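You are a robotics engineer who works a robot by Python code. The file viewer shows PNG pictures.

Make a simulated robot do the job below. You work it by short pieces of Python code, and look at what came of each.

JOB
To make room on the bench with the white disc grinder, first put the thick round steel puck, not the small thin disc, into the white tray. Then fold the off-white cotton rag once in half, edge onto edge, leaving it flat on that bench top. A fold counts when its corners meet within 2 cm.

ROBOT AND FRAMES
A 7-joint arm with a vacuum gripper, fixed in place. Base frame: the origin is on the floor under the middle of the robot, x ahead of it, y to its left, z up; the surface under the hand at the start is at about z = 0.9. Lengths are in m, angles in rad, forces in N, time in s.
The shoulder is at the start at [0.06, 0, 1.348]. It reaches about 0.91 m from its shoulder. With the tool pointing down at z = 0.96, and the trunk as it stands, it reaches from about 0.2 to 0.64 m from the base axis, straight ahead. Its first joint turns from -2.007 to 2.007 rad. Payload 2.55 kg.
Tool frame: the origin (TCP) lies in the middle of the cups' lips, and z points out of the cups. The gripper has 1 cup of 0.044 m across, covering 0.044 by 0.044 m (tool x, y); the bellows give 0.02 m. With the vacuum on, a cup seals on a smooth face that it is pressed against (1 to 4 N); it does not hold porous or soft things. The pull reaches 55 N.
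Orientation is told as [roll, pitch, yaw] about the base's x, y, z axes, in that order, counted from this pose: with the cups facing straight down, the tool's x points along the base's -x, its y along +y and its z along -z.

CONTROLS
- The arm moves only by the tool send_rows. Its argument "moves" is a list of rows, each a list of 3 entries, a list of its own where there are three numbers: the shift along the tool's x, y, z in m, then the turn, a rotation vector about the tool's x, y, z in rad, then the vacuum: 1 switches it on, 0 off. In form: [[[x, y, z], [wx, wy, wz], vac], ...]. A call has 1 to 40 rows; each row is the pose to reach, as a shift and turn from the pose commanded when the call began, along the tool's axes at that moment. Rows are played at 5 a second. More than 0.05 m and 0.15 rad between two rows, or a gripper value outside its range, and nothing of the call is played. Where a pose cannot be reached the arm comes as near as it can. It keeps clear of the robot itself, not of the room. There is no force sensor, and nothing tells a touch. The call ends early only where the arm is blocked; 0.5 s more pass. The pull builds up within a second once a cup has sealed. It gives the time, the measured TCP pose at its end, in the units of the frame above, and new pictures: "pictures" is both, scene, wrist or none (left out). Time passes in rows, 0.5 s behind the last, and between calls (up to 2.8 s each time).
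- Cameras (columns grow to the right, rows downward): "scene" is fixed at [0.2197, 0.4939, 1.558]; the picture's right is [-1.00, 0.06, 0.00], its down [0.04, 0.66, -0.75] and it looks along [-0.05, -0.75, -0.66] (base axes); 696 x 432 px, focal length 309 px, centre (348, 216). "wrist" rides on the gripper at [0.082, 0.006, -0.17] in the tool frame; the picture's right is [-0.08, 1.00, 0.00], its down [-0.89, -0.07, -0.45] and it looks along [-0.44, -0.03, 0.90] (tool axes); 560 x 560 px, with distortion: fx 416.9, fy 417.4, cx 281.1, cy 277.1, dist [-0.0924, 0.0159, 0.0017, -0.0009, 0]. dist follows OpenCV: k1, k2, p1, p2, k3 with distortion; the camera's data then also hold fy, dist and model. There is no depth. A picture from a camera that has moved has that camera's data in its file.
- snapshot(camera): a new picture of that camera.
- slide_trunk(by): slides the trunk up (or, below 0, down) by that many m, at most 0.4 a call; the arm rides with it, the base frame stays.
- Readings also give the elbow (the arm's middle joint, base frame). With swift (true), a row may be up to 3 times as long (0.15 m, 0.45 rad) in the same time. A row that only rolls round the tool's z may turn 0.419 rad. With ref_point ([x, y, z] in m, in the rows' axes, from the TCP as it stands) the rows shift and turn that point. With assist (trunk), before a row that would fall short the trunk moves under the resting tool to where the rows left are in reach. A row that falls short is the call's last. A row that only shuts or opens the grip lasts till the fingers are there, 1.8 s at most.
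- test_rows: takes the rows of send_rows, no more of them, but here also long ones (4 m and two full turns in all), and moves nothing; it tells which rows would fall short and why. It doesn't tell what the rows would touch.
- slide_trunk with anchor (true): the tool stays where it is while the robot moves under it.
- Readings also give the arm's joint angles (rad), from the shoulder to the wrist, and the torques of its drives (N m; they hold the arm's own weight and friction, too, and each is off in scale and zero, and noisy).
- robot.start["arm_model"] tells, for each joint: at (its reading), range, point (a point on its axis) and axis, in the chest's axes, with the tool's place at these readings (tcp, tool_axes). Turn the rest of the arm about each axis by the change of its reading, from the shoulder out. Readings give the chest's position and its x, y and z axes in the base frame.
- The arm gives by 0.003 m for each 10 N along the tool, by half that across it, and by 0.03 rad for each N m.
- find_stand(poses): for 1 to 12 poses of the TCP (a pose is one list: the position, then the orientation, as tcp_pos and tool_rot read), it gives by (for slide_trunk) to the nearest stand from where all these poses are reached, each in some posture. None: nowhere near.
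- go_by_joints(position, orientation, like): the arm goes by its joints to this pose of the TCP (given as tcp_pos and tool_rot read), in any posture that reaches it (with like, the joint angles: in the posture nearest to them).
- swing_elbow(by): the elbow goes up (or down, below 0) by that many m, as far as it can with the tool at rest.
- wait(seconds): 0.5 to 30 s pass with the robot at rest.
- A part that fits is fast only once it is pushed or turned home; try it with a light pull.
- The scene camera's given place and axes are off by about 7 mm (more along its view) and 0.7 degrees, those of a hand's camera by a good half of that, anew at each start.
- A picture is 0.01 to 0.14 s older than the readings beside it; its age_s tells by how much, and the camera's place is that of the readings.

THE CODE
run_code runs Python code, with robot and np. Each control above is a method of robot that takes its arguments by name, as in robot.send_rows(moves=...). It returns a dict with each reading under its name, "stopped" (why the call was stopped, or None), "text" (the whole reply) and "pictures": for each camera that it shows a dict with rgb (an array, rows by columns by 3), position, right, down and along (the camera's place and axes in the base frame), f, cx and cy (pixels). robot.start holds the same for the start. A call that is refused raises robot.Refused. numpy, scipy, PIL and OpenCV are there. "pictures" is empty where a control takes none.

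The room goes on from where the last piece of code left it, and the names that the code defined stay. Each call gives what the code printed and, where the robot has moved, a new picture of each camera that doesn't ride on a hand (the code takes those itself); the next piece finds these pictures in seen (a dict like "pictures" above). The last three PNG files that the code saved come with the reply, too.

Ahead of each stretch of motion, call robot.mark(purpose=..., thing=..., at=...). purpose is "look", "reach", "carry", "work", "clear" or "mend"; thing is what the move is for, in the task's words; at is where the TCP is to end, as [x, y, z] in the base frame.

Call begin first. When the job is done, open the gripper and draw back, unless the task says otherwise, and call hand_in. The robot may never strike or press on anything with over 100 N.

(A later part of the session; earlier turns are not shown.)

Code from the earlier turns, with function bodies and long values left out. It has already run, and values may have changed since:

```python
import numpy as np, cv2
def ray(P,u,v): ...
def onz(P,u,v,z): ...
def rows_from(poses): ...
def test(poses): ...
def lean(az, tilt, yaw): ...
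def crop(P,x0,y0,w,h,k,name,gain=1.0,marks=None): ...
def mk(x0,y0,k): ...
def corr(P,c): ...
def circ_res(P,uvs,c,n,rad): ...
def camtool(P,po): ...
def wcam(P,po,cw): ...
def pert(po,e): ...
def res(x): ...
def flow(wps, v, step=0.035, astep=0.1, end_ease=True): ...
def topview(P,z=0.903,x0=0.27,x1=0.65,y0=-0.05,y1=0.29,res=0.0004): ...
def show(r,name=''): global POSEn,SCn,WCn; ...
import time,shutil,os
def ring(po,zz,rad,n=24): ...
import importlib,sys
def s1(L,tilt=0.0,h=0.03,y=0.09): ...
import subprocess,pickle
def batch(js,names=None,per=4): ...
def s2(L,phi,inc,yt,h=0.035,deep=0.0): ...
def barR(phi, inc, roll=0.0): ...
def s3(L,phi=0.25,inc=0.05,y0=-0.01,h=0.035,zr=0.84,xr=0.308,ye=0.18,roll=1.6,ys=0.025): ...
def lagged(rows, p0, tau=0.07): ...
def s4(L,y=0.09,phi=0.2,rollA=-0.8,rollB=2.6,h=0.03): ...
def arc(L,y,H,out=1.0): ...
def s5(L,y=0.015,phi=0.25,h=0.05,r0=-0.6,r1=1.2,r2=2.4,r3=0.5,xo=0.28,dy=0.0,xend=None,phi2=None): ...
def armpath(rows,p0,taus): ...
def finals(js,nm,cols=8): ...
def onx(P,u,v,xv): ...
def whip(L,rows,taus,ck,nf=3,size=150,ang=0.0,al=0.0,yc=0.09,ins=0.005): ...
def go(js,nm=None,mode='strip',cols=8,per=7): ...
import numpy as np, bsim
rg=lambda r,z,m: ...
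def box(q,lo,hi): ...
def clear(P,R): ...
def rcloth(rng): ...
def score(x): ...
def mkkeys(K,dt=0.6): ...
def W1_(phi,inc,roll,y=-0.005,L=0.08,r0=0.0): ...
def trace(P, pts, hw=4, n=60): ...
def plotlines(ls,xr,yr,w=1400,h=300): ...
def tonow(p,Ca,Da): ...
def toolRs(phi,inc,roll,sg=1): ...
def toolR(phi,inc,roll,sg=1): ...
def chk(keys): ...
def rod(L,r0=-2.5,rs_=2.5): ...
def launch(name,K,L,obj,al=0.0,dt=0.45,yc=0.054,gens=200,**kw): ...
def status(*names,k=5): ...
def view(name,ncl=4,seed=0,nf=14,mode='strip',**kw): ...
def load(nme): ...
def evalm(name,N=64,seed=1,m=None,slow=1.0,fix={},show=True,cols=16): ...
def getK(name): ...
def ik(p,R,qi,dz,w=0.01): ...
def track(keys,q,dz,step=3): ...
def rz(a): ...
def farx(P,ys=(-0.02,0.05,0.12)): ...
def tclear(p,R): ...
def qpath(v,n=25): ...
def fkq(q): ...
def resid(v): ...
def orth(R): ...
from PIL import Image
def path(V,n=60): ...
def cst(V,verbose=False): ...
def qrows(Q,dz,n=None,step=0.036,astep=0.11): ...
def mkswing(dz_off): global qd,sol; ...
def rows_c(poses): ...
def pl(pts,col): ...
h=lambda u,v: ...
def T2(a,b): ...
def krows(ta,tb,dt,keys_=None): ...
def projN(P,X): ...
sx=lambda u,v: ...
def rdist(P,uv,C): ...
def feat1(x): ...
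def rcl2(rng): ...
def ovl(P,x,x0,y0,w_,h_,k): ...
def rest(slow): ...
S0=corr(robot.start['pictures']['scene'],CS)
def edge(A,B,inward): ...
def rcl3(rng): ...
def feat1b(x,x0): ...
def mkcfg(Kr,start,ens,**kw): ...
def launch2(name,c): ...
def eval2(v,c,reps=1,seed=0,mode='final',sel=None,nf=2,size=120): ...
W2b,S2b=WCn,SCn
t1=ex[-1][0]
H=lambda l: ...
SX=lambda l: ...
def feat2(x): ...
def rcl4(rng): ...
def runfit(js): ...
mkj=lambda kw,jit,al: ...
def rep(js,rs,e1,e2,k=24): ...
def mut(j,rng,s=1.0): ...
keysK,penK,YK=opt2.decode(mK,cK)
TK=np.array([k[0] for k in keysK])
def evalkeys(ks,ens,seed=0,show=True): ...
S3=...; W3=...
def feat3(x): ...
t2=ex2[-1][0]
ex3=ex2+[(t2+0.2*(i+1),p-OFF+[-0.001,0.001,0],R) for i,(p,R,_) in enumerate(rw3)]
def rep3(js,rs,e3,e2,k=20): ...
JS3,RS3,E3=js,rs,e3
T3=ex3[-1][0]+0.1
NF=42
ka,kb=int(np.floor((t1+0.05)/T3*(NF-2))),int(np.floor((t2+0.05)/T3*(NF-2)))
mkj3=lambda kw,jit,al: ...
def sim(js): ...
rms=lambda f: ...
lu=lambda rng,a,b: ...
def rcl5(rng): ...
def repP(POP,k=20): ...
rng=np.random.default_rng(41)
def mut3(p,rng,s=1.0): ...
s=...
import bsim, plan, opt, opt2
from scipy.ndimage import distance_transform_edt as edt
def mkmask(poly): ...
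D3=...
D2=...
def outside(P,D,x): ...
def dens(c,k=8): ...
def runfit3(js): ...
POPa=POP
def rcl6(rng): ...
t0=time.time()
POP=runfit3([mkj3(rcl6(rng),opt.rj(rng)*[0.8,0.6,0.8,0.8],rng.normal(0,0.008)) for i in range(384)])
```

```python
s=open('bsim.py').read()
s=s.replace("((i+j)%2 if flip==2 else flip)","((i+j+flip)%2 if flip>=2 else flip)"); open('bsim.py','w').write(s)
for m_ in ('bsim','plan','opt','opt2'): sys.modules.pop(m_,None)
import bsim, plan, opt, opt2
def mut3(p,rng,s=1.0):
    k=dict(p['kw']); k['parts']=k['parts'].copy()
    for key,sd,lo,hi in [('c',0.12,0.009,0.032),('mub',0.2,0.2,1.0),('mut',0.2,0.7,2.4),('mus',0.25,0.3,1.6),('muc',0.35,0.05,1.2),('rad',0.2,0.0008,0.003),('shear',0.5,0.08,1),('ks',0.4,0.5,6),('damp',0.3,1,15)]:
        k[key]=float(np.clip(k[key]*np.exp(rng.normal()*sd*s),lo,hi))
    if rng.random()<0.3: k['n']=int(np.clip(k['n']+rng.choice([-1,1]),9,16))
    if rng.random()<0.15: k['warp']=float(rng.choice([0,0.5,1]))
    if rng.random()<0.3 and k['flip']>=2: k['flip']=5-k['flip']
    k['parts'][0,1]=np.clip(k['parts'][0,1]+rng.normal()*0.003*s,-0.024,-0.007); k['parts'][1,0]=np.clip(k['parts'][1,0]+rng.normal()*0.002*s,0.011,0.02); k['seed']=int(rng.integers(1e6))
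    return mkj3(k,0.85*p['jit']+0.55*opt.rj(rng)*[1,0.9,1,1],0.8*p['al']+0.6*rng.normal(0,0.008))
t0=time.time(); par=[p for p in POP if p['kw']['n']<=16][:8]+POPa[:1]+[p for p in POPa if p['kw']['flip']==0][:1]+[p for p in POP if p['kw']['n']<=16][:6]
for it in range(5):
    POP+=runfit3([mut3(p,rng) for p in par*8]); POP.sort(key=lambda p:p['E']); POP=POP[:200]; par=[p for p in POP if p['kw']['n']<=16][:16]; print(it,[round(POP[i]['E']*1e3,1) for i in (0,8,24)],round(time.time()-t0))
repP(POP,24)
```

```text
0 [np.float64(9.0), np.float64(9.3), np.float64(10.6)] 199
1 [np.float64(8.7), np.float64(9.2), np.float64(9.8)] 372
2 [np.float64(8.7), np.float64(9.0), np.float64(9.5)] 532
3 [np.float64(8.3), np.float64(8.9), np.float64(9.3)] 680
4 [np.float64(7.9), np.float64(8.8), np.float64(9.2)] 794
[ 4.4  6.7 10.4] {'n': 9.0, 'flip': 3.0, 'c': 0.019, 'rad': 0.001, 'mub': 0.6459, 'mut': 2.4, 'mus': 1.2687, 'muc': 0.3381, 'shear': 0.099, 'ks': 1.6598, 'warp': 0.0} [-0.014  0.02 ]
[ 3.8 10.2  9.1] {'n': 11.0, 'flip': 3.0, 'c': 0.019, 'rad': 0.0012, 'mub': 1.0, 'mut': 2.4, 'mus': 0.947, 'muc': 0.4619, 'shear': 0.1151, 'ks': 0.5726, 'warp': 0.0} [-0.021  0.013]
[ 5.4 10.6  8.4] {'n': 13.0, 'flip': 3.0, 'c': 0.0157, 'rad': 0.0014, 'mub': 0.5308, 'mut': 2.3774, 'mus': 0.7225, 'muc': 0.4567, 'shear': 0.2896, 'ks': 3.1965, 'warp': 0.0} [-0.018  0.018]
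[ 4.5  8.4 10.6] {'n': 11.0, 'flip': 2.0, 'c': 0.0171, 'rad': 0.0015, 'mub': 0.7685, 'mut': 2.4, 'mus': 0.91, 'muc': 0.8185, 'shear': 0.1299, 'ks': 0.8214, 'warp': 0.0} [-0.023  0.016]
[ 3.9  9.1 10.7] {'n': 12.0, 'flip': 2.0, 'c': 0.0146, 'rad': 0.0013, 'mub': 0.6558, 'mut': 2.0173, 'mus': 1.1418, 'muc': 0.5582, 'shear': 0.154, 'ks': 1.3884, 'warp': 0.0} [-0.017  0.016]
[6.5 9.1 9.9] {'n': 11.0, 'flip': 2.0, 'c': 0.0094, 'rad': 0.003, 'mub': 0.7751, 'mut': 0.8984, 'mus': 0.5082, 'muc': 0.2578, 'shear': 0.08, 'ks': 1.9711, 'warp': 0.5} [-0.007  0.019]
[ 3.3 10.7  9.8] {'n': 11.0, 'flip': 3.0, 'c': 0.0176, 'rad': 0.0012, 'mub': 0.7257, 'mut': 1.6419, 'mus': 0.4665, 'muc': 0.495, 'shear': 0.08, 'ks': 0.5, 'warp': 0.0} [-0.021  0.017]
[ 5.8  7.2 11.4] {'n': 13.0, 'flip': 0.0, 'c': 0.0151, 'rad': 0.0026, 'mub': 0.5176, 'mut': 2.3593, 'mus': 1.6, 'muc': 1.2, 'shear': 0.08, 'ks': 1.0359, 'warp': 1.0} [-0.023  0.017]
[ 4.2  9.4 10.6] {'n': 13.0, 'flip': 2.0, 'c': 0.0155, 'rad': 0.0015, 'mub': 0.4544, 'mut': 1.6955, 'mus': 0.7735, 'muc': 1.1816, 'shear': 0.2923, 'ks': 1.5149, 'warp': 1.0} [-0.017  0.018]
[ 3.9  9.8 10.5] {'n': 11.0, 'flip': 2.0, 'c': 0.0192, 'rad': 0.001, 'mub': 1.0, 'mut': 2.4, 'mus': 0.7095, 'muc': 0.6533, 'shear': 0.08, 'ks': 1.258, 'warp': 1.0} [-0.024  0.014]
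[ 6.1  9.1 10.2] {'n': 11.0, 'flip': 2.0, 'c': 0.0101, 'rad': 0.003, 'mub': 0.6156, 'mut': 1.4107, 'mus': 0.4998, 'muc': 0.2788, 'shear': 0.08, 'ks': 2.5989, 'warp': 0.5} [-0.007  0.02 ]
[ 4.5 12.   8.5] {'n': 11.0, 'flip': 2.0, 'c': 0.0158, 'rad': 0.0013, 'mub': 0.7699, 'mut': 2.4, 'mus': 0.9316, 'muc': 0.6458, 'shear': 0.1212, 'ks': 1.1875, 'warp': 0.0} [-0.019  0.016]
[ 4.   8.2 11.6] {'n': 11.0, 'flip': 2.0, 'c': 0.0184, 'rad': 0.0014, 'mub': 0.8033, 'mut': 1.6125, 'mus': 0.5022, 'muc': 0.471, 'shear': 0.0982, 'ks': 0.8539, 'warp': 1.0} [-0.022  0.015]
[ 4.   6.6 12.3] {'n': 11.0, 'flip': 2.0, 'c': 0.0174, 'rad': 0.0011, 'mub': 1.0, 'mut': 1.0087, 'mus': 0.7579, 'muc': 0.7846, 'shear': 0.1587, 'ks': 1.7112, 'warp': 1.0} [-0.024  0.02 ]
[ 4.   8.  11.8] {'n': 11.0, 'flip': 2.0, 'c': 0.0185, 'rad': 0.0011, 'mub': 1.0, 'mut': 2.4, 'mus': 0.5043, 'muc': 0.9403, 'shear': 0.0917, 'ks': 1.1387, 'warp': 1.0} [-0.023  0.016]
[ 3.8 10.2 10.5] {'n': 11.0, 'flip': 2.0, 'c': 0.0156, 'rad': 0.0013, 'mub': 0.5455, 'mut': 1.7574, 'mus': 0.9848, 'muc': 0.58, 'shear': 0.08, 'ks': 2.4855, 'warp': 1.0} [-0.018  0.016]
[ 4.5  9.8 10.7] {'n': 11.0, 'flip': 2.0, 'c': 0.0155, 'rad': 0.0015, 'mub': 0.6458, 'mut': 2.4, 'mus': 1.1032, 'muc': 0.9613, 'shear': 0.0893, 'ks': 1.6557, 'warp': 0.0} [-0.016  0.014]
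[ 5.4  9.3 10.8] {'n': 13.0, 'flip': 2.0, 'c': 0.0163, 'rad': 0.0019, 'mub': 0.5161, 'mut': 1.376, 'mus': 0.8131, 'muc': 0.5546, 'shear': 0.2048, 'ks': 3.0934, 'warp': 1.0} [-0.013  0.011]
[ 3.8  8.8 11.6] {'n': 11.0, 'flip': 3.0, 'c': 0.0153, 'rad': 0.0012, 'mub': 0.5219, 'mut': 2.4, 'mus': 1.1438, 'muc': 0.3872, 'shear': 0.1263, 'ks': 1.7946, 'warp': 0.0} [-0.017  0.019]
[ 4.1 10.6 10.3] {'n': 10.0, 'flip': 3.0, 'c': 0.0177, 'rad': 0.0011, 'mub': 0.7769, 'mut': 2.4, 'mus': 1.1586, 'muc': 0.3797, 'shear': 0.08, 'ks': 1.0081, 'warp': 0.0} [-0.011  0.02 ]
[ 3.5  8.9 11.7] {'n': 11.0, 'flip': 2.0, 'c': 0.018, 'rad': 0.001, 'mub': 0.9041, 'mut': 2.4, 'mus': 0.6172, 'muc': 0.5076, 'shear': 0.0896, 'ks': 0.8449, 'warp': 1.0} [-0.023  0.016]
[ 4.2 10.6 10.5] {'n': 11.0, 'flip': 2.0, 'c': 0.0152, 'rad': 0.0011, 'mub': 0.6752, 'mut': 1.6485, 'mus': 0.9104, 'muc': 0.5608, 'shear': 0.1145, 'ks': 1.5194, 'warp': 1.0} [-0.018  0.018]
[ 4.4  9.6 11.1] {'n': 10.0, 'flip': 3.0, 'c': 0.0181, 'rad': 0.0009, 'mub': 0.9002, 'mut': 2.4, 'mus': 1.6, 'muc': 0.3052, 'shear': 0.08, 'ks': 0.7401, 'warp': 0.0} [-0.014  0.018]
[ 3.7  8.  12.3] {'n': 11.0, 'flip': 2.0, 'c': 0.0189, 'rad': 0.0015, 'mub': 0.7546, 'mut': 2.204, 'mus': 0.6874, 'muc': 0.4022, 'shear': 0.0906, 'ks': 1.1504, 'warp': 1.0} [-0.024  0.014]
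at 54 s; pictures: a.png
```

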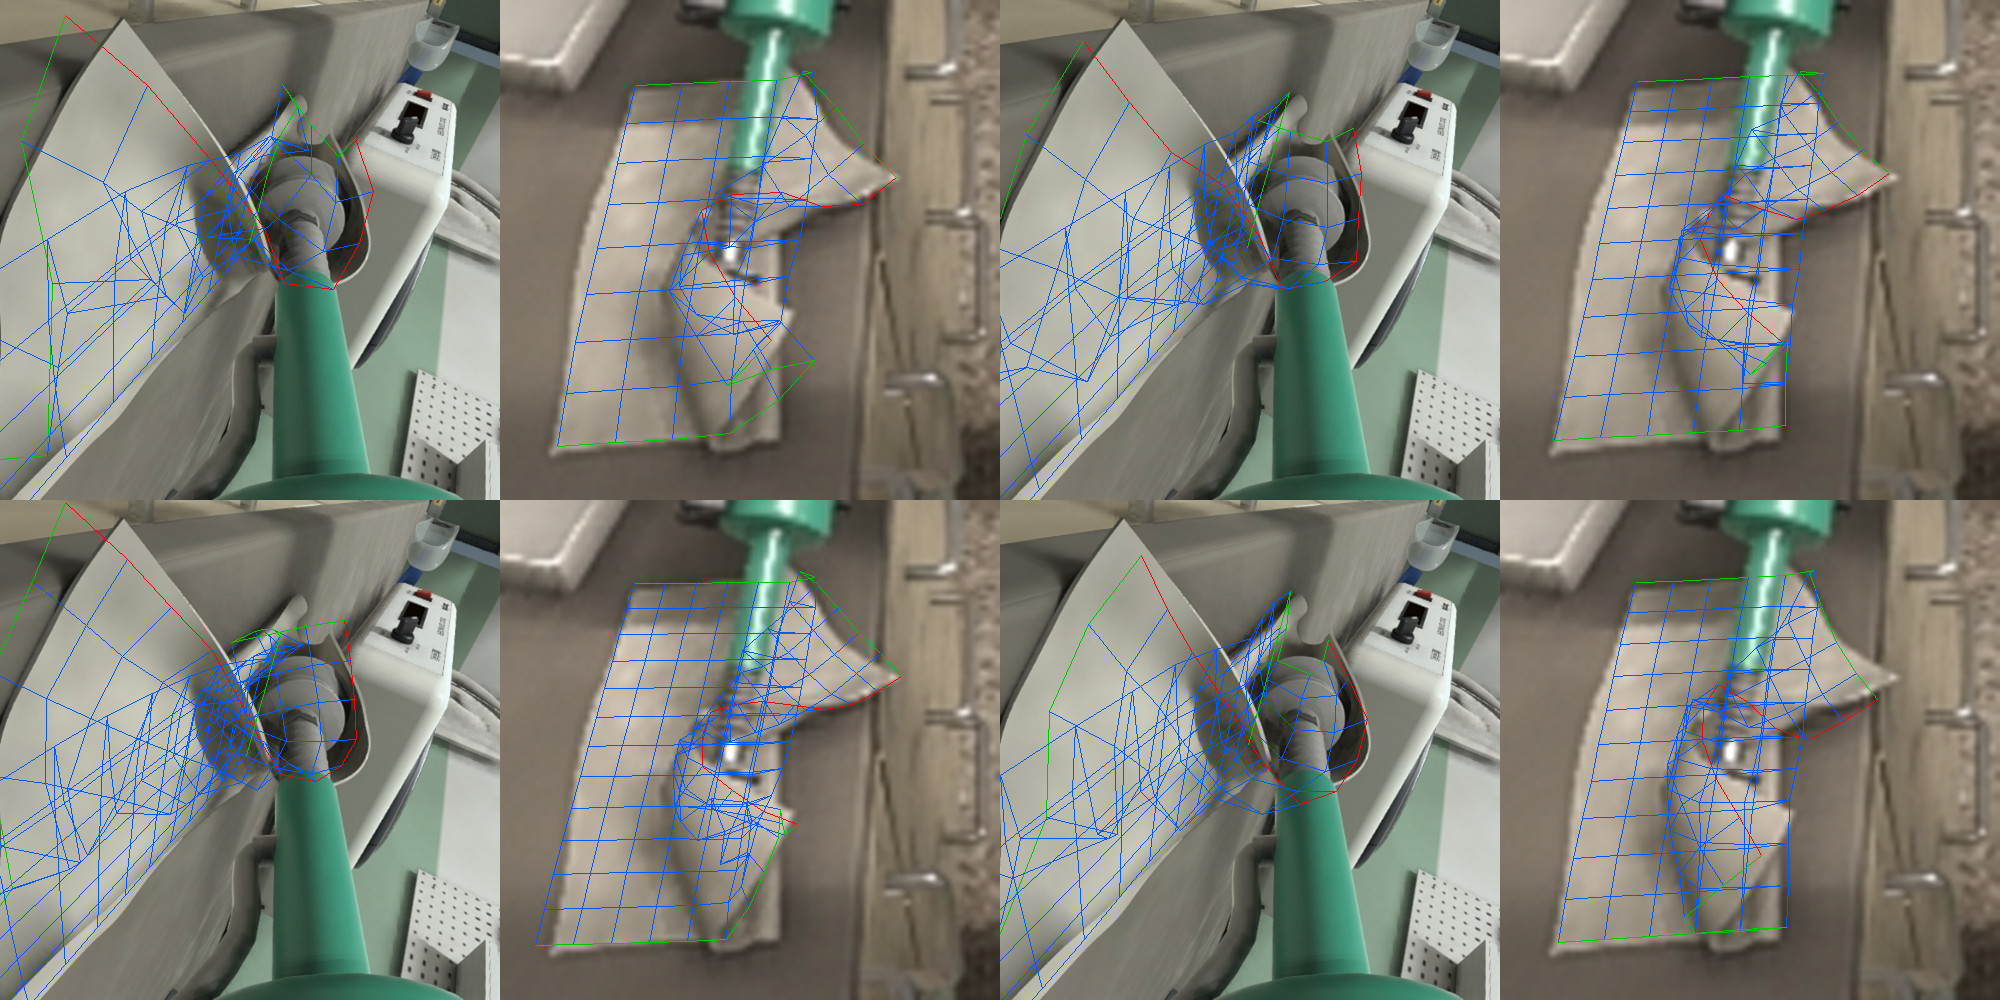

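```python
s=open('bsim.py').read()
if 's.ext' not in s:
    s=s.replace("fb=-(s.Q@x); fb[:,2]-=9.81","fe=s.ext(s) if s.ext else 0").replace("-s.damp*v; f[:,2]-=9.81","-s.damp*v+fe; f[:,2]-=9.81").replace("s.pin=None; s.sk=","s.ext=None; s.pin=None; s.sk=")
    s+='''
def runnudge(js):
    s=Sim([j['kw'] for j in js]); s.x=np.concatenate([j['x'].reshape(-1,3) for j in js]); fts=js[0]['fts']
    traj=(np.array([[j['pose'][0] for j in js]]),np.array([[j['pose'][1] for j in js]])); g=[0.]
    def ext(s):
        f=np.zeros_like(s.x)
        for b,c in enumerate(s.cf):
            n=c['n']; I=np.arange(n*n).reshape(n,n)+s.off[b]; cur=dict(hem=I[0],ym=I[:,0],yp=I[:,-1])
            for nm,(O,D,U0,U1,Wg) in fts.items():
                ii=cur[nm]; u=(U0[:,None]+(U1-U0)[:,None]*np.linspace(0,1,15))*(n-1); i0=np.minimum(u.astype(int),n-2); t=u-i0
                w=s.x[ii[i0]]*(1-t[...,None])+s.x[ii[i0+1]]*t[...,None]-O[:,None]; w-=(w*D[:,None]).sum(-1)[...,None]*D[:,None]; k=(w*w).sum(-1).argmin(1); r=np.arange(len(k))
                F=-np.clip(w[r,k],-0.012,0.012)*(g[0]*Wg)[:,None]*(n/12)**2; np.add.at(f,ii[i0[r,k]],F*(1-t[r,k])[:,None]); np.add.at(f,ii[i0[r,k]+1],F*t[r,k][:,None])
        return f
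    d=s.damp; s.damp=40; s.ext=ext
    for gg,st in ((1000,15),(2500,25),(4000,70),(2000,15),(1000,15),(400,15)): g[0]=gg; s.run(traj,st)
    s.ext=None; s.damp=20; s.run(traj,30); s.damp=d; s.run(traj,100)
    return [dict(x=s.get(b).copy()) for b in range(s.B)]
'''
    open('bsim.py','w').write(s)
    w_=open('work3.py').read().replace("(bsim.runphases if 'phases' in js[0] else bsim.runjobs)","(bsim.runnudge if 'fts' in js[0] else bsim.runjobs)"); open('work3.py','w').write(w_)
for m_ in ('bsim','plan','opt','opt2'): sys.modules.pop(m_,None)
import bsim, plan, opt, opt2
def mkfts(W,S,spec):
    out={}
    for nm_,l in spec.items():
        rr=[ray(W,*h(*uv)) if c=='w' else ray(S,*sx(*uv)) for c,uv,*_ in l]
        out[nm_]=(np.array([a for a,b in rr]),np.array([b for a,b in rr]),np.array([e[2] for e in l],float),np.array([e[3] for e in l],float),np.array([e[4] if len(e)>4 else 1. for e in l]))
    return out
FT3=mkfts(W3,S3,dict(
 hem=[('w',(246,158),0,0),('s',(850,260),0,0),('w',(662,380),1,1),('s',(724,424),1,1),('w',(330,260),0.03,0.2),('w',(420,380),0.1,0.35),('w',(500,510),0.2,0.5),('w',(552,680),0.45,0.7),('w',(735,630),0.65,0.85),('w',(715,500),0.75,0.95),('s',(790,288),0.05,0.25),('s',(700,325),0.25,0.45),('s',(603,340),0.55,0.8),('s',(660,388),0.7,0.92)],
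 ym=[('w',(130,320),0.03,0.2),('w',(20,540),0.1,0.3),('s',(780,215),0.1,0.28),('s',(750,170),0.2,0.38),('s',(725,132),0.35,0.5),('s',(530,157),1,1,4)],
 yp=[('w',(630,408),0.08,0.3),('w',(598,312),0.45,0.55,2),('s',(680,510),0.08,0.25),('s',(632,590),0.25,0.38,2),('s',(705,573),0.45,0.55,3),('s',(560,580),0.65,0.85,2),('s',(432,595),1,1,4)]))
cand=POP[:150]+POPa[:10]+[p for p in POPa if p['kw']['flip']==0][:20]+[dict(kw=JS3[i]['kw'],x=RS3[i]['sn'][-2][0],jit=JS3[i]['jit']) for i in np.argsort(E3)[:28]]
cand.sort(key=lambda p:p['kw'].get('ks',1)); t0=time.time()
rs=sim([dict(kw=p['kw'],x=p['x'],fts=FT3,pose=(ex3[-1][1]+p['jit'][:3],ex3[-1][2])) for p in cand]); print(time.time()-t0)
NP=[dict(kw=p['kw'],jit=p['jit'],x=np.nan_to_num(r_['x'])) for p,r_ in zip(cand,rs)]
for p in NP: p['E']=rms(np.r_[feat3(p['x']),outside(S3,D3,p['x'])]); p['e']=np.array([p['E']])
repP(NP,36)
```

```text
46.47247385978699
[7.9] {'n': 12.0, 'flip': 3.0, 'c': 0.018, 'rad': 0.0014, 'mub': 0.9001, 'mut': 2.4, 'mus': 0.9736, 'muc': 0.9702, 'shear': 0.1128, 'ks': 0.9162, 'warp': 0.0} [-0.017  0.012]
[7.9] {'n': 12.0, 'flip': 3.0, 'c': 0.0162, 'rad': 0.0014, 'mub': 0.8178, 'mut': 1.827, 'mus': 1.1986, 'muc': 0.457, 'shear': 0.08, 'ks': 1.5874, 'warp': 0.0} [-0.017  0.018]
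[8.4] {'n': 11.0, 'flip': 2.0, 'c': 0.0172, 'rad': 0.0019, 'mub': 0.764, 'mut': 1.6471, 'mus': 1.1173, 'muc': 0.2496, 'shear': 0.03, 'ks': 0.4512, 'warp': 1.0} [-0.023  0.02 ]
[8.4] {'n': 13.0, 'flip': 3.0, 'c': 0.0157, 'rad': 0.0014, 'mub': 0.5308, 'mut': 2.3774, 'mus': 0.7225, 'muc': 0.4567, 'shear': 0.2896, 'ks': 3.1965, 'warp': 0.0} [-0.018  0.018]
[8.5] {'n': 11.0, 'flip': 2.0, 'c': 0.0158, 'rad': 0.0013, 'mub': 0.7699, 'mut': 2.4, 'mus': 0.9316, 'muc': 0.6458, 'shear': 0.1212, 'ks': 1.1875, 'warp': 0.0} [-0.019  0.016]
[8.5] {'n': 14.0, 'flip': 0.0, 'c': 0.0143, 'rad': 0.003, 'mub': 0.4199, 'mut': 1.7836, 'mus': 0.7623, 'muc': 0.2435, 'shear': 0.0411, 'ks': 0.9806, 'warp': 1.0} [-0.022  0.015]
[8.5] {'n': 13.0, 'flip': 3.0, 'c': 0.016, 'rad': 0.0016, 'mub': 0.5966, 'mut': 2.4, 'mus': 0.6782, 'muc': 1.016, 'shear': 0.2927, 'ks': 2.7357, 'warp': 0.0} [-0.017  0.02 ]
[8.6] {'n': 11.0, 'flip': 2.0, 'c': 0.0176, 'rad': 0.0017, 'mub': 0.6705, 'mut': 1.8016, 'mus': 0.7917, 'muc': 0.4416, 'shear': 0.0435, 'ks': 0.4361, 'warp': 1.0} [-0.026  0.02 ]
[8.7] {'n': 13.0, 'flip': 2.0, 'c': 0.019, 'rad': 0.0012, 'mub': 0.5666, 'mut': 1.8688, 'mus': 0.6869, 'muc': 0.9341, 'shear': 0.094, 'ks': 3.5657, 'warp': 1.0} [-0.015  0.012]
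[8.7] {'n': 14.0, 'flip': 0.0, 'c': 0.0147, 'rad': 0.003, 'mub': 0.4381, 'mut': 2.4, 'mus': 1.191, 'muc': 0.7555, 'shear': 0.0621, 'ks': 1.0, 'warp': 1.0} [-0.016  0.016]
[9.] {'n': 11.0, 'flip': 3.0, 'c': 0.019, 'rad': 0.0012, 'mub': 1.0, 'mut': 2.4, 'mus': 0.947, 'muc': 0.4619, 'shear': 0.1151, 'ks': 0.5726, 'warp': 0.0} [-0.021  0.013]
[9.1] {'n': 13.0, 'flip': 2.0, 'c': 0.0187, 'rad': 0.0016, 'mub': 0.7039, 'mut': 1.7277, 'mus': 0.6303, 'muc': 0.8668, 'shear': 0.1872, 'ks': 2.853, 'warp': 1.0} [-0.014  0.014]
[9.2] {'n': 11.0, 'flip': 3.0, 'c': 0.0176, 'rad': 0.0012, 'mub': 0.7257, 'mut': 1.6419, 'mus': 0.4665, 'muc': 0.495, 'shear': 0.08, 'ks': 0.5, 'warp': 0.0} [-0.021  0.017]
[9.2] {'n': 10.0, 'flip': 3.0, 'c': 0.0177, 'rad': 0.0011, 'mub': 0.7769, 'mut': 2.4, 'mus': 1.1586, 'muc': 0.3797, 'shear': 0.08, 'ks': 1.0081, 'warp': 0.0} [-0.011  0.02 ]
[9.3] {'n': 11.0, 'flip': 2.0, 'c': 0.0195, 'rad': 0.0028, 'mub': 0.5929, 'mut': 1.8235, 'mus': 0.5919, 'muc': 0.4894, 'shear': 0.08, 'ks': 0.5, 'warp': 1.0} [-0.024  0.02 ]
[9.3] {'n': 14.0, 'flip': 0.0, 'c': 0.0164, 'rad': 0.003, 'mub': 0.3365, 'mut': 1.8456, 'mus': 1.1803, 'muc': 0.2553, 'shear': 0.035, 'ks': 1.0, 'warp': 1.0} [-0.024  0.017]
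[9.4] {'n': 11.0, 'flip': 2.0, 'c': 0.0192, 'rad': 0.001, 'mub': 1.0, 'mut': 2.4, 'mus': 0.7095, 'muc': 0.6533, 'shear': 0.08, 'ks': 1.258, 'warp': 1.0} [-0.024  0.014]
[9.4] {'n': 14.0, 'flip': 0.0, 'c': 0.013, 'rad': 0.0027, 'mub': 0.5044, 'mut': 1.9019, 'mus': 1.3942, 'muc': 0.9011, 'shear': 0.03, 'ks': 1.0, 'warp': 0.0} [-0.024  0.019]
[9.4] {'n': 10.0, 'flip': 2.0, 'c': 0.015, 'rad': 0.001, 'mub': 0.8852, 'mut': 2.0812, 'mus': 1.2386, 'muc': 0.7628, 'shear': 0.3105, 'ks': 1.3697, 'warp': 0.0} [-0.02   0.016]
[9.5] {'n': 14.0, 'flip': 0.0, 'c': 0.013, 'rad': 0.003, 'mub': 0.5584, 'mut': 2.4, 'mus': 1.1514, 'muc': 0.9996, 'shear': 0.03, 'ks': 1.0, 'warp': 0.0} [-0.023  0.017]
[9.5] {'n': 11.0, 'flip': 2.0, 'c': 0.0166, 'rad': 0.002, 'mub': 0.8121, 'mut': 2.1677, 'mus': 0.7714, 'muc': 1.2, 'shear': 0.1751, 'ks': 1.15, 'warp': 1.0} [-0.018  0.018]
[9.6] {'n': 10.0, 'flip': 3.0, 'c': 0.018, 'rad': 0.0011, 'mub': 0.7888, 'mut': 2.4, 'mus': 1.1032, 'muc': 0.4611, 'shear': 0.1047, 'ks': 0.6975, 'warp': 0.0} [-0.012  0.02 ]
[9.6] {'n': 11.0, 'flip': 2.0, 'c': 0.0114, 'rad': 0.0014, 'mub': 0.6803, 'mut': 1.4668, 'mus': 0.8632, 'muc': 0.3808, 'shear': 0.2728, 'ks': 1.4328, 'warp': 1.0} [-0.017  0.015]
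[9.6] {'n': 13.0, 'flip': 2.0, 'c': 0.0186, 'rad': 0.0018, 'mub': 0.6305, 'mut': 1.7507, 'mus': 0.6646, 'muc': 0.8947, 'shear': 0.1042, 'ks': 2.3354, 'warp': 1.0} [-0.013  0.013]
[9.7] {'n': 13.0, 'flip': 2.0, 'c': 0.0155, 'rad': 0.0015, 'mub': 0.4544, 'mut': 1.6955, 'mus': 0.7735, 'muc': 1.1816, 'shear': 0.2923, 'ks': 1.5149, 'warp': 1.0} [-0.017  0.018]
[9.8] {'n': 11.0, 'flip': 2.0, 'c': 0.0177, 'rad': 0.0017, 'mub': 0.4361, 'mut': 2.2285, 'mus': 0.6312, 'muc': 0.4198, 'shear': 0.03, 'ks': 0.5331, 'warp': 1.0} [-0.022  0.017]
[9.8] {'n': 13.0, 'flip': 2.0, 'c': 0.0129, 'rad': 0.0017, 'mub': 0.5105, 'mut': 1.2253, 'mus': 1.478, 'muc': 1.2, 'shear': 0.213, 'ks': 1.3242, 'warp': 1.0} [-0.024  0.019]
[9.8] {'n': 11.0, 'flip': 2.0, 'c': 0.019, 'rad': 0.002, 'mub': 0.6275, 'mut': 1.3672, 'mus': 0.5931, 'muc': 0.3521, 'shear': 0.0538, 'ks': 0.3775, 'warp': 1.0} [-0.026  0.02 ]
[9.8] {'n': 14.0, 'flip': 0.0, 'c': 0.0152, 'rad': 0.0022, 'mub': 0.4906, 'mut': 2.2982, 'mus': 1.0537, 'muc': 0.4304, 'shear': 0.03, 'ks': 1.0, 'warp': 1.0} [-0.016  0.018]
[9.9] {'n': 13.0, 'flip': 0.0, 'c': 0.0155, 'rad': 0.0027, 'mub': 0.5472, 'mut': 2.4, 'mus': 1.4819, 'muc': 0.6262, 'shear': 0.03, 'ks': 1.0, 'warp': 1.0} [-0.019  0.019]
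[9.9] {'n': 13.0, 'flip': 0.0, 'c': 0.0145, 'rad': 0.0029, 'mub': 0.5882, 'mut': 2.4, 'mus': 1.276, 'muc': 0.9152, 'shear': 0.03, 'ks': 0.6646, 'warp': 1.0} [-0.026  0.013]
[10.] {'n': 11.0, 'flip': 2.0, 'c': 0.0149, 'rad': 0.0013, 'mub': 0.4477, 'mut': 2.143, 'mus': 1.188, 'muc': 0.3651, 'shear': 0.1141, 'ks': 4.4002, 'warp': 0.0} [-0.016  0.02 ]
[10.] {'n': 11.0, 'flip': 3.0, 'c': 0.0164, 'rad': 0.001, 'mub': 0.689, 'mut': 2.4, 'mus': 0.808, 'muc': 0.6207, 'shear': 0.08, 'ks': 1.377, 'warp': 0.5} [-0.02   0.016]
[10.] {'n': 13.0, 'flip': 0.0, 'c': 0.0153, 'rad': 0.0022, 'mub': 0.6159, 'mut': 2.4, 'mus': 1.6, 'muc': 0.5844, 'shear': 0.0309, 'ks': 0.6116, 'warp': 1.0} [-0.02   0.018]
[10.] {'n': 11.0, 'flip': 2.0, 'c': 0.013, 'rad': 0.0012, 'mub': 0.7124, 'mut': 1.7362, 'mus': 0.6366, 'muc': 0.3633, 'shear': 0.2238, 'ks': 1.1277, 'warp': 1.0} [-0.017  0.019]
[10.] {'n': 11.0, 'flip': 2.0, 'c': 0.0172, 'rad': 0.0013, 'mub': 0.6341, 'mut': 2.2698, 'mus': 1.1027, 'muc': 0.6642, 'shear': 0.1889, 'ks': 1.1874, 'warp': 0.0} [-0.015  0.017]
at 54 s; pictures: a.png
```

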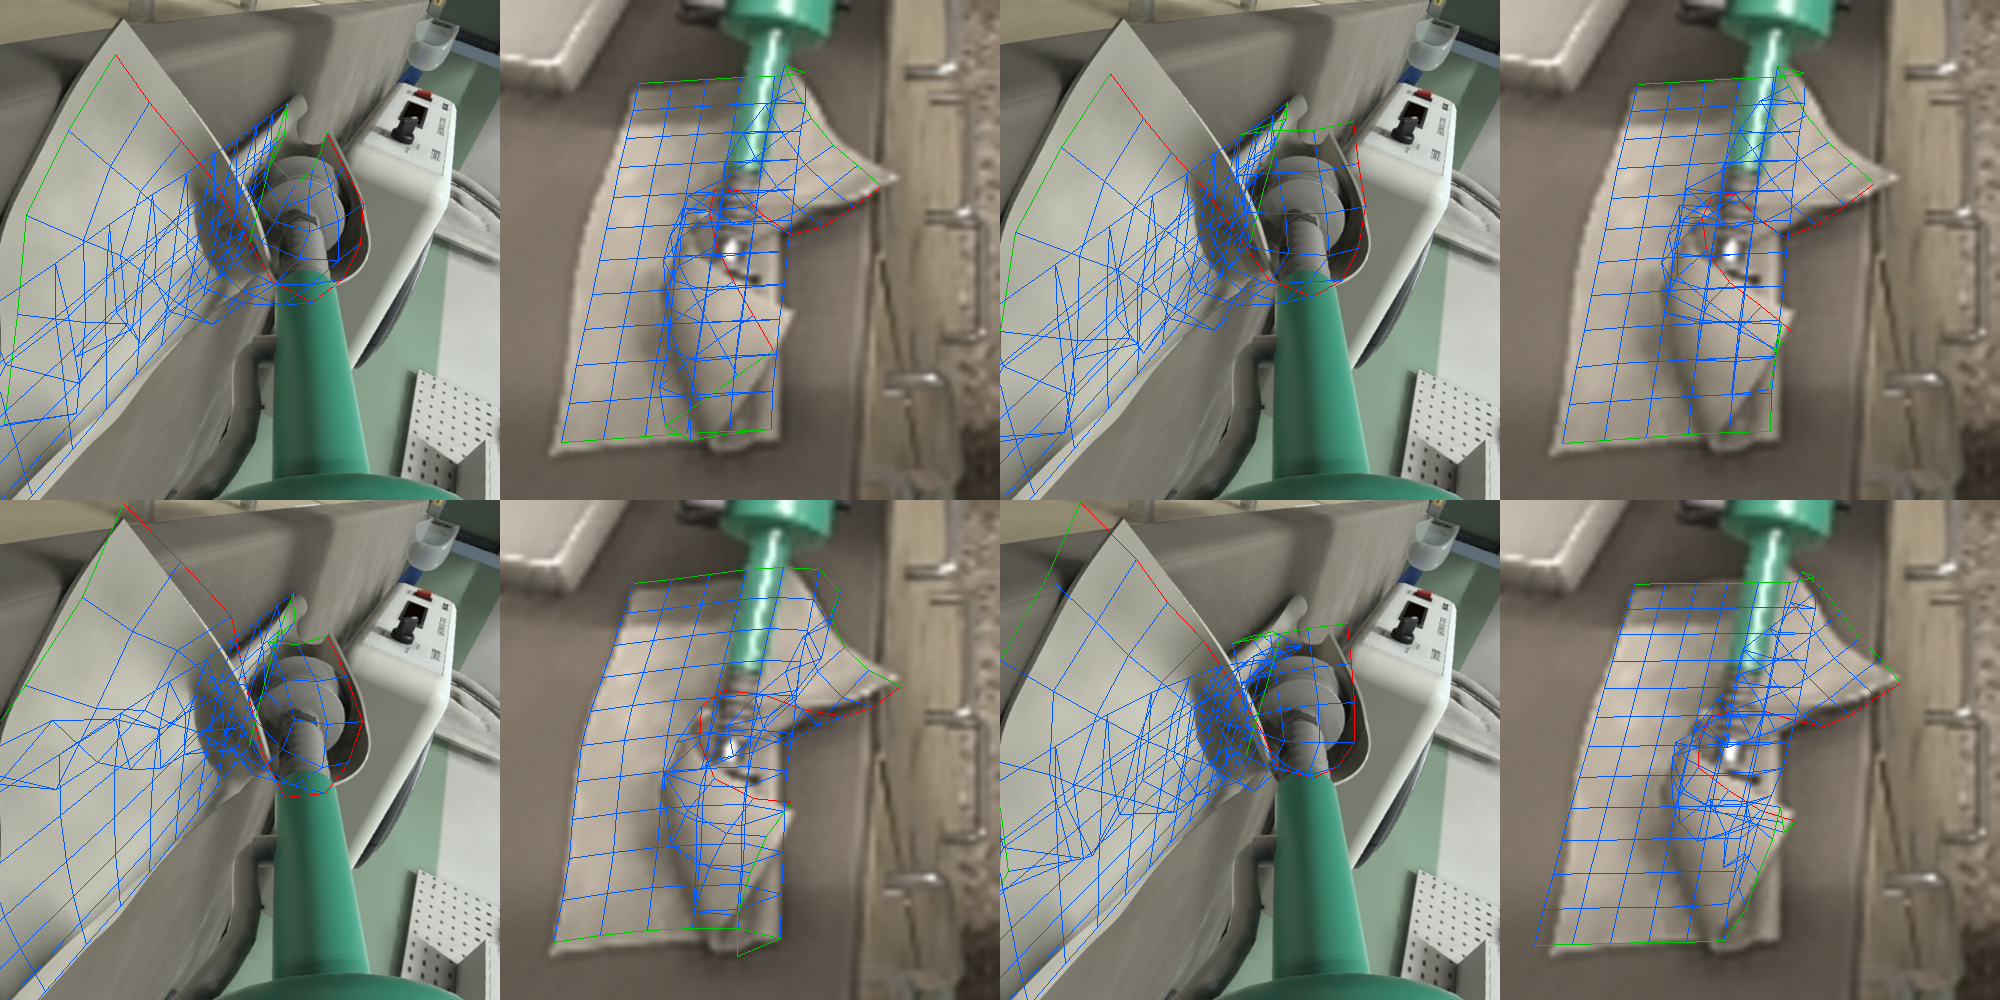

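```python
ENS3=[dict(kw=p['kw'],x=p['x'],jit=p['jit'][:3]) for p in NP if p['kw']['shear']*p['kw'].get('ks',1)>0.055 and p['kw']['n']<=14][:32]
i3=int(np.argmin(np.abs(TK-0.75))); st3=np.r_[ex3[-1][1],YK[i3,3:]]; print(st3)
alts=dict(
A=[[0.396,0.106,0.927,0.16,0.406,1.5],[0.421,0.12,0.922,0.23,0.388,0.66],[0.457,0.137,0.921,0.21,0.35,0.97]],
B=[[0.41,0.11,0.935,0.15,0.35,2.2],[0.445,0.12,0.93,0.15,0.35,2.2],[0.46,0.12,0.925,0.15,0.35,1.2],[0.48,0.12,0.925,0.15,0.35,0.6]],
C=[[0.385,0.10,0.97,0.15,0.2,2.3],[0.41,0.10,0.975,0.15,0.2,2.3],[0.435,0.11,0.95,0.15,0.3,1.6],[0.46,0.12,0.925,0.15,0.35,0.6]],
D=[[0.38,0.08,0.96,0.1,0.2,2.3],[0.40,0.05,0.96,0.0,0.2,2.3],[0.43,0.05,0.94,0.0,0.3,1.6],[0.46,0.06,0.925,0.0,0.35,0.6]],
E=[[0.39,0.13,0.95,0.15,0.2,2.3],[0.41,0.16,0.95,0.15,0.2,2.3],[0.435,0.16,0.935,0.15,0.3,1.6],[0.46,0.15,0.925,0.15,0.35,0.6]])
ims=[]
for k_,Kr in alts.items():
    c_=mkcfg(Kr,st3,ENS3); print(k_); js,rs=eval2(c_['v0'],c_,sel=range(16)); ims.append(np.array(Image.open('a.png')))
Image.fromarray(np.vstack(ims)).save('b.png')
c_=mkcfg(alts['B'],st3,ENS3); js,rs=eval2(c_['v0'],c_,mode='strip',sel=[0,2,3,4],nf=14,size=130)
```

```text
[0.382 0.108 0.931 0.151 0.356 1.961]
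A
s 8
pen 0.0014 T 1.6 cost 0.0778 corners ok 0.0625 zmax 0.925
B
s 9
pen 0.0164 T 2.1 cost 0.0837 corners ok 0.0 zmax 0.919
C
s 9
pen 0.0019 T 2.15 cost 0.0894 corners ok 0.0 zmax 0.924
D
s 9
pen 0.0034 T 2.15 cost 0.0914 corners ok 0.0 zmax 0.926
E
s 9
pen 0.0019 T 2.15 cost 0.0944 corners ok 0.0 zmax 0.923
s 5
pen 0.0164 T 2.1 cost 0.0841 corners ok 0.0 zmax 0.912
at 54 s; pictures: b.png, a.png
```

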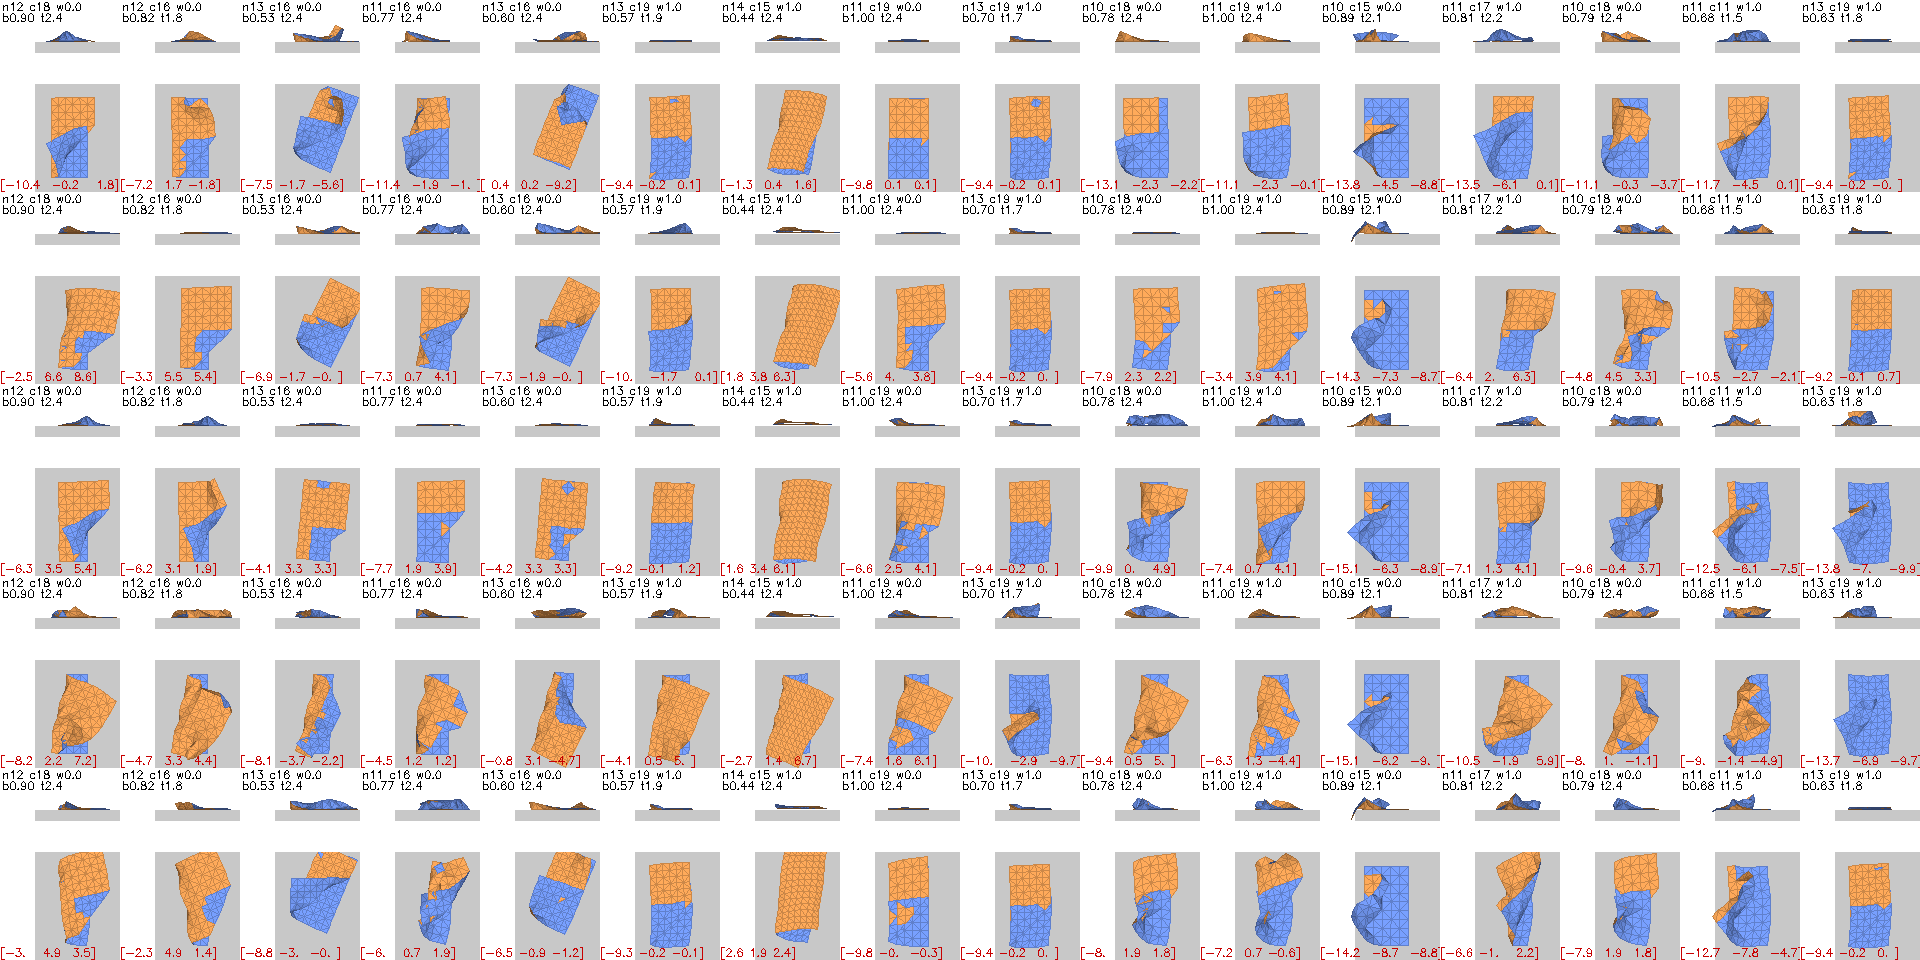

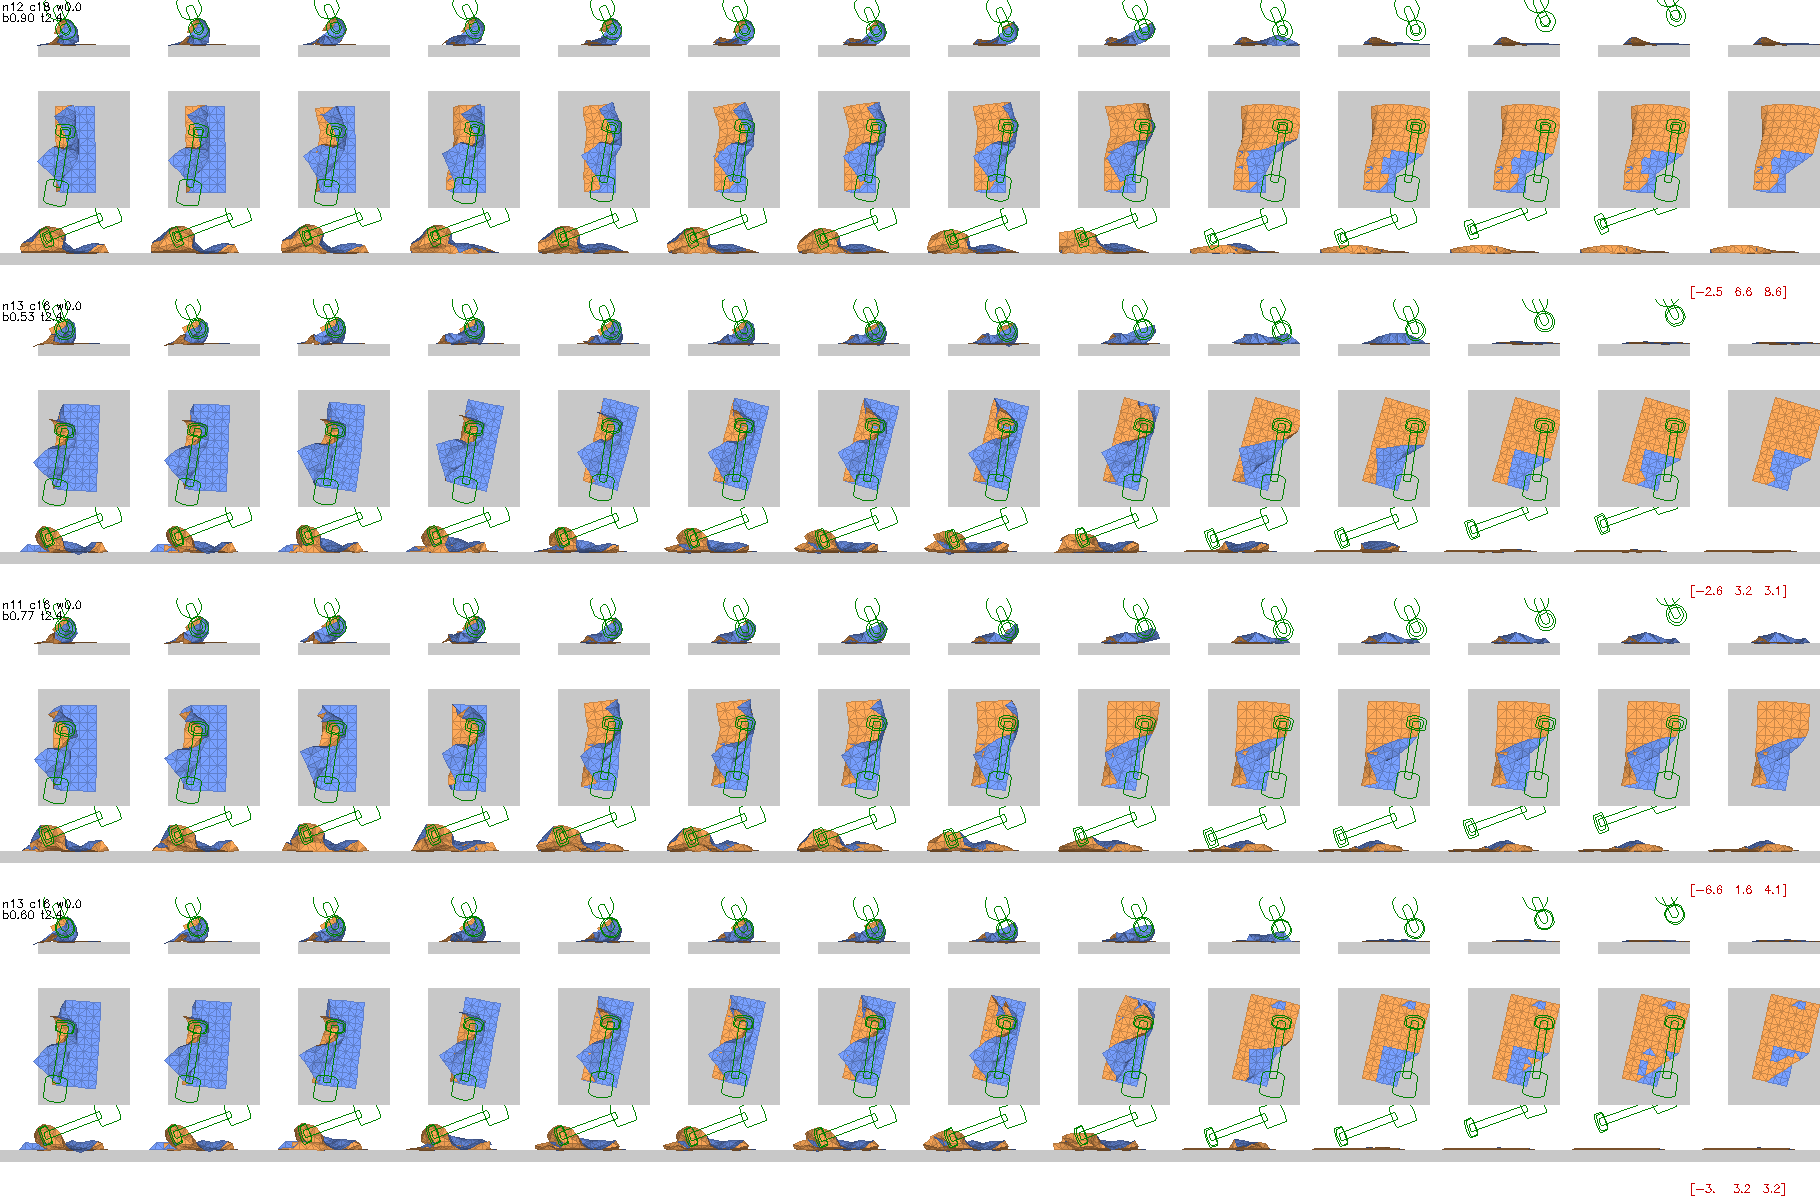

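```python
print(onz(S0,535/2,385/2,0.902),onz(S0,529/2,340/2,1.0))
s=open('plan.py').read()
if '0.39,-0.5' not in s:
    s=s.replace("box(q,[-0.3,-0.15,0],[0.05,0.15,1.3])","box(q,[-0.3,-0.15,0],[0.05,0.15,1.3]),box(q,[0.39,-0.5,0.8],[0.5,-0.38,1.02])"); open('plan.py','w').write(s)
s=open('opt2.py').read()
s=s.replace("K[:,3]=np.clip(K[:,3],-0.6,0.9)","K[:,3]=np.clip(K[:,3],-0.6,1.6)").replace("dur.sum()-3.2","dur.sum()-cfg.get('T',3.2)").replace("3.8/dur.sum()","(cfg.get('T',3.2)+0.6)/dur.sum()"); open('opt2.py','w').write(s)
for m_ in ('bsim','plan','opt','opt2'): sys.modules.pop(m_,None)
import bsim, plan, opt, opt2
alts=dict(
F=[[0.395,0.10,0.927,0.15,0.35,1.3],[0.405,0.075,0.927,0.15,0.35,0.7],[0.415,0.03,0.927,0.15,0.35,0.7],[0.44,-0.01,0.927,0.15,0.35,0.5],[0.46,-0.01,0.93,0.15,0.35,0.2]],
G=[[0.40,0.11,0.927,0.15,0.35,1.3],[0.41,0.11,0.927,0.15,0.35,0.6],[0.37,0.09,0.927,0.15,0.35,0.6],[0.38,0.04,0.927,0.15,0.35,1.0],[0.42,0.0,0.927,0.15,0.35,1.2],[0.46,-0.01,0.93,0.15,0.35,0.5]],
H=[[0.39,0.09,0.93,0.15,0.35,1.7],[0.395,0.06,0.93,0.15,0.35,1.4],[0.405,0.03,0.93,0.15,0.35,1.1],[0.43,0.01,0.927,0.15,0.35,0.7],[0.46,0.02,0.927,0.15,0.35,0.3]],
I=[[0.39,0.10,0.93,0.6,0.3,1.7],[0.40,0.08,0.93,1.1,0.25,1.4],[0.41,0.04,0.928,1.5,0.2,1.1],[0.43,0.01,0.927,1.6,0.2,0.9],[0.46,0.0,0.927,1.6,0.2,0.7]],
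J=[[0.385,0.10,0.94,-0.1,0.2,2.0],[0.39,0.09,0.945,-0.45,0.13,2.0],[0.41,0.09,0.94,-0.5,0.15,1.6],[0.43,0.10,0.93,-0.4,0.25,1.0],[0.46,0.11,0.927,-0.2,0.3,0.6]])
ims=[]
for k_,Kr in alts.items():
    c_=mkcfg(Kr,st3,ENS3,T=4.0); print(k_); js,rs=eval2(c_['v0'],c_,sel=range(16)); ims.append(np.array(Image.open('a.png')))
Image.fromarray(np.vstack(ims)).save('b.png')
c_=mkcfg(alts['G'],st3,ENS3,T=4.0); js,rs=eval2(c_['v0'],c_,mode='strip',sel=[0,3,5,7],nf=14,size=130)
```

```text
[ 0.45  -0.41   0.902] [ 0.443 -0.404  1.   ]
F
s 11
pen 0.0034 T 2.25 cost 0.0927 corners ok 0.0 zmax 0.925
G
s 12
pen 0.0024 T 2.9 cost 0.0691 corners ok 0.0 zmax 0.913
H
s 9
pen 0.0027 T 2.1 cost 0.0978 corners ok 0.0 zmax 0.926
I
s 9
pen 0.0039 T 2.1 cost 0.0989 corners ok 0.0 zmax 0.925
J
s 8
pen 0.0065 T 2.15 cost 0.0763 corners ok 0.0 zmax 0.918
s 6
pen 0.0024 T 2.9 cost 0.069 corners ok 0.0 zmax 0.905
at 54 s; pictures: b.png, a.png
```

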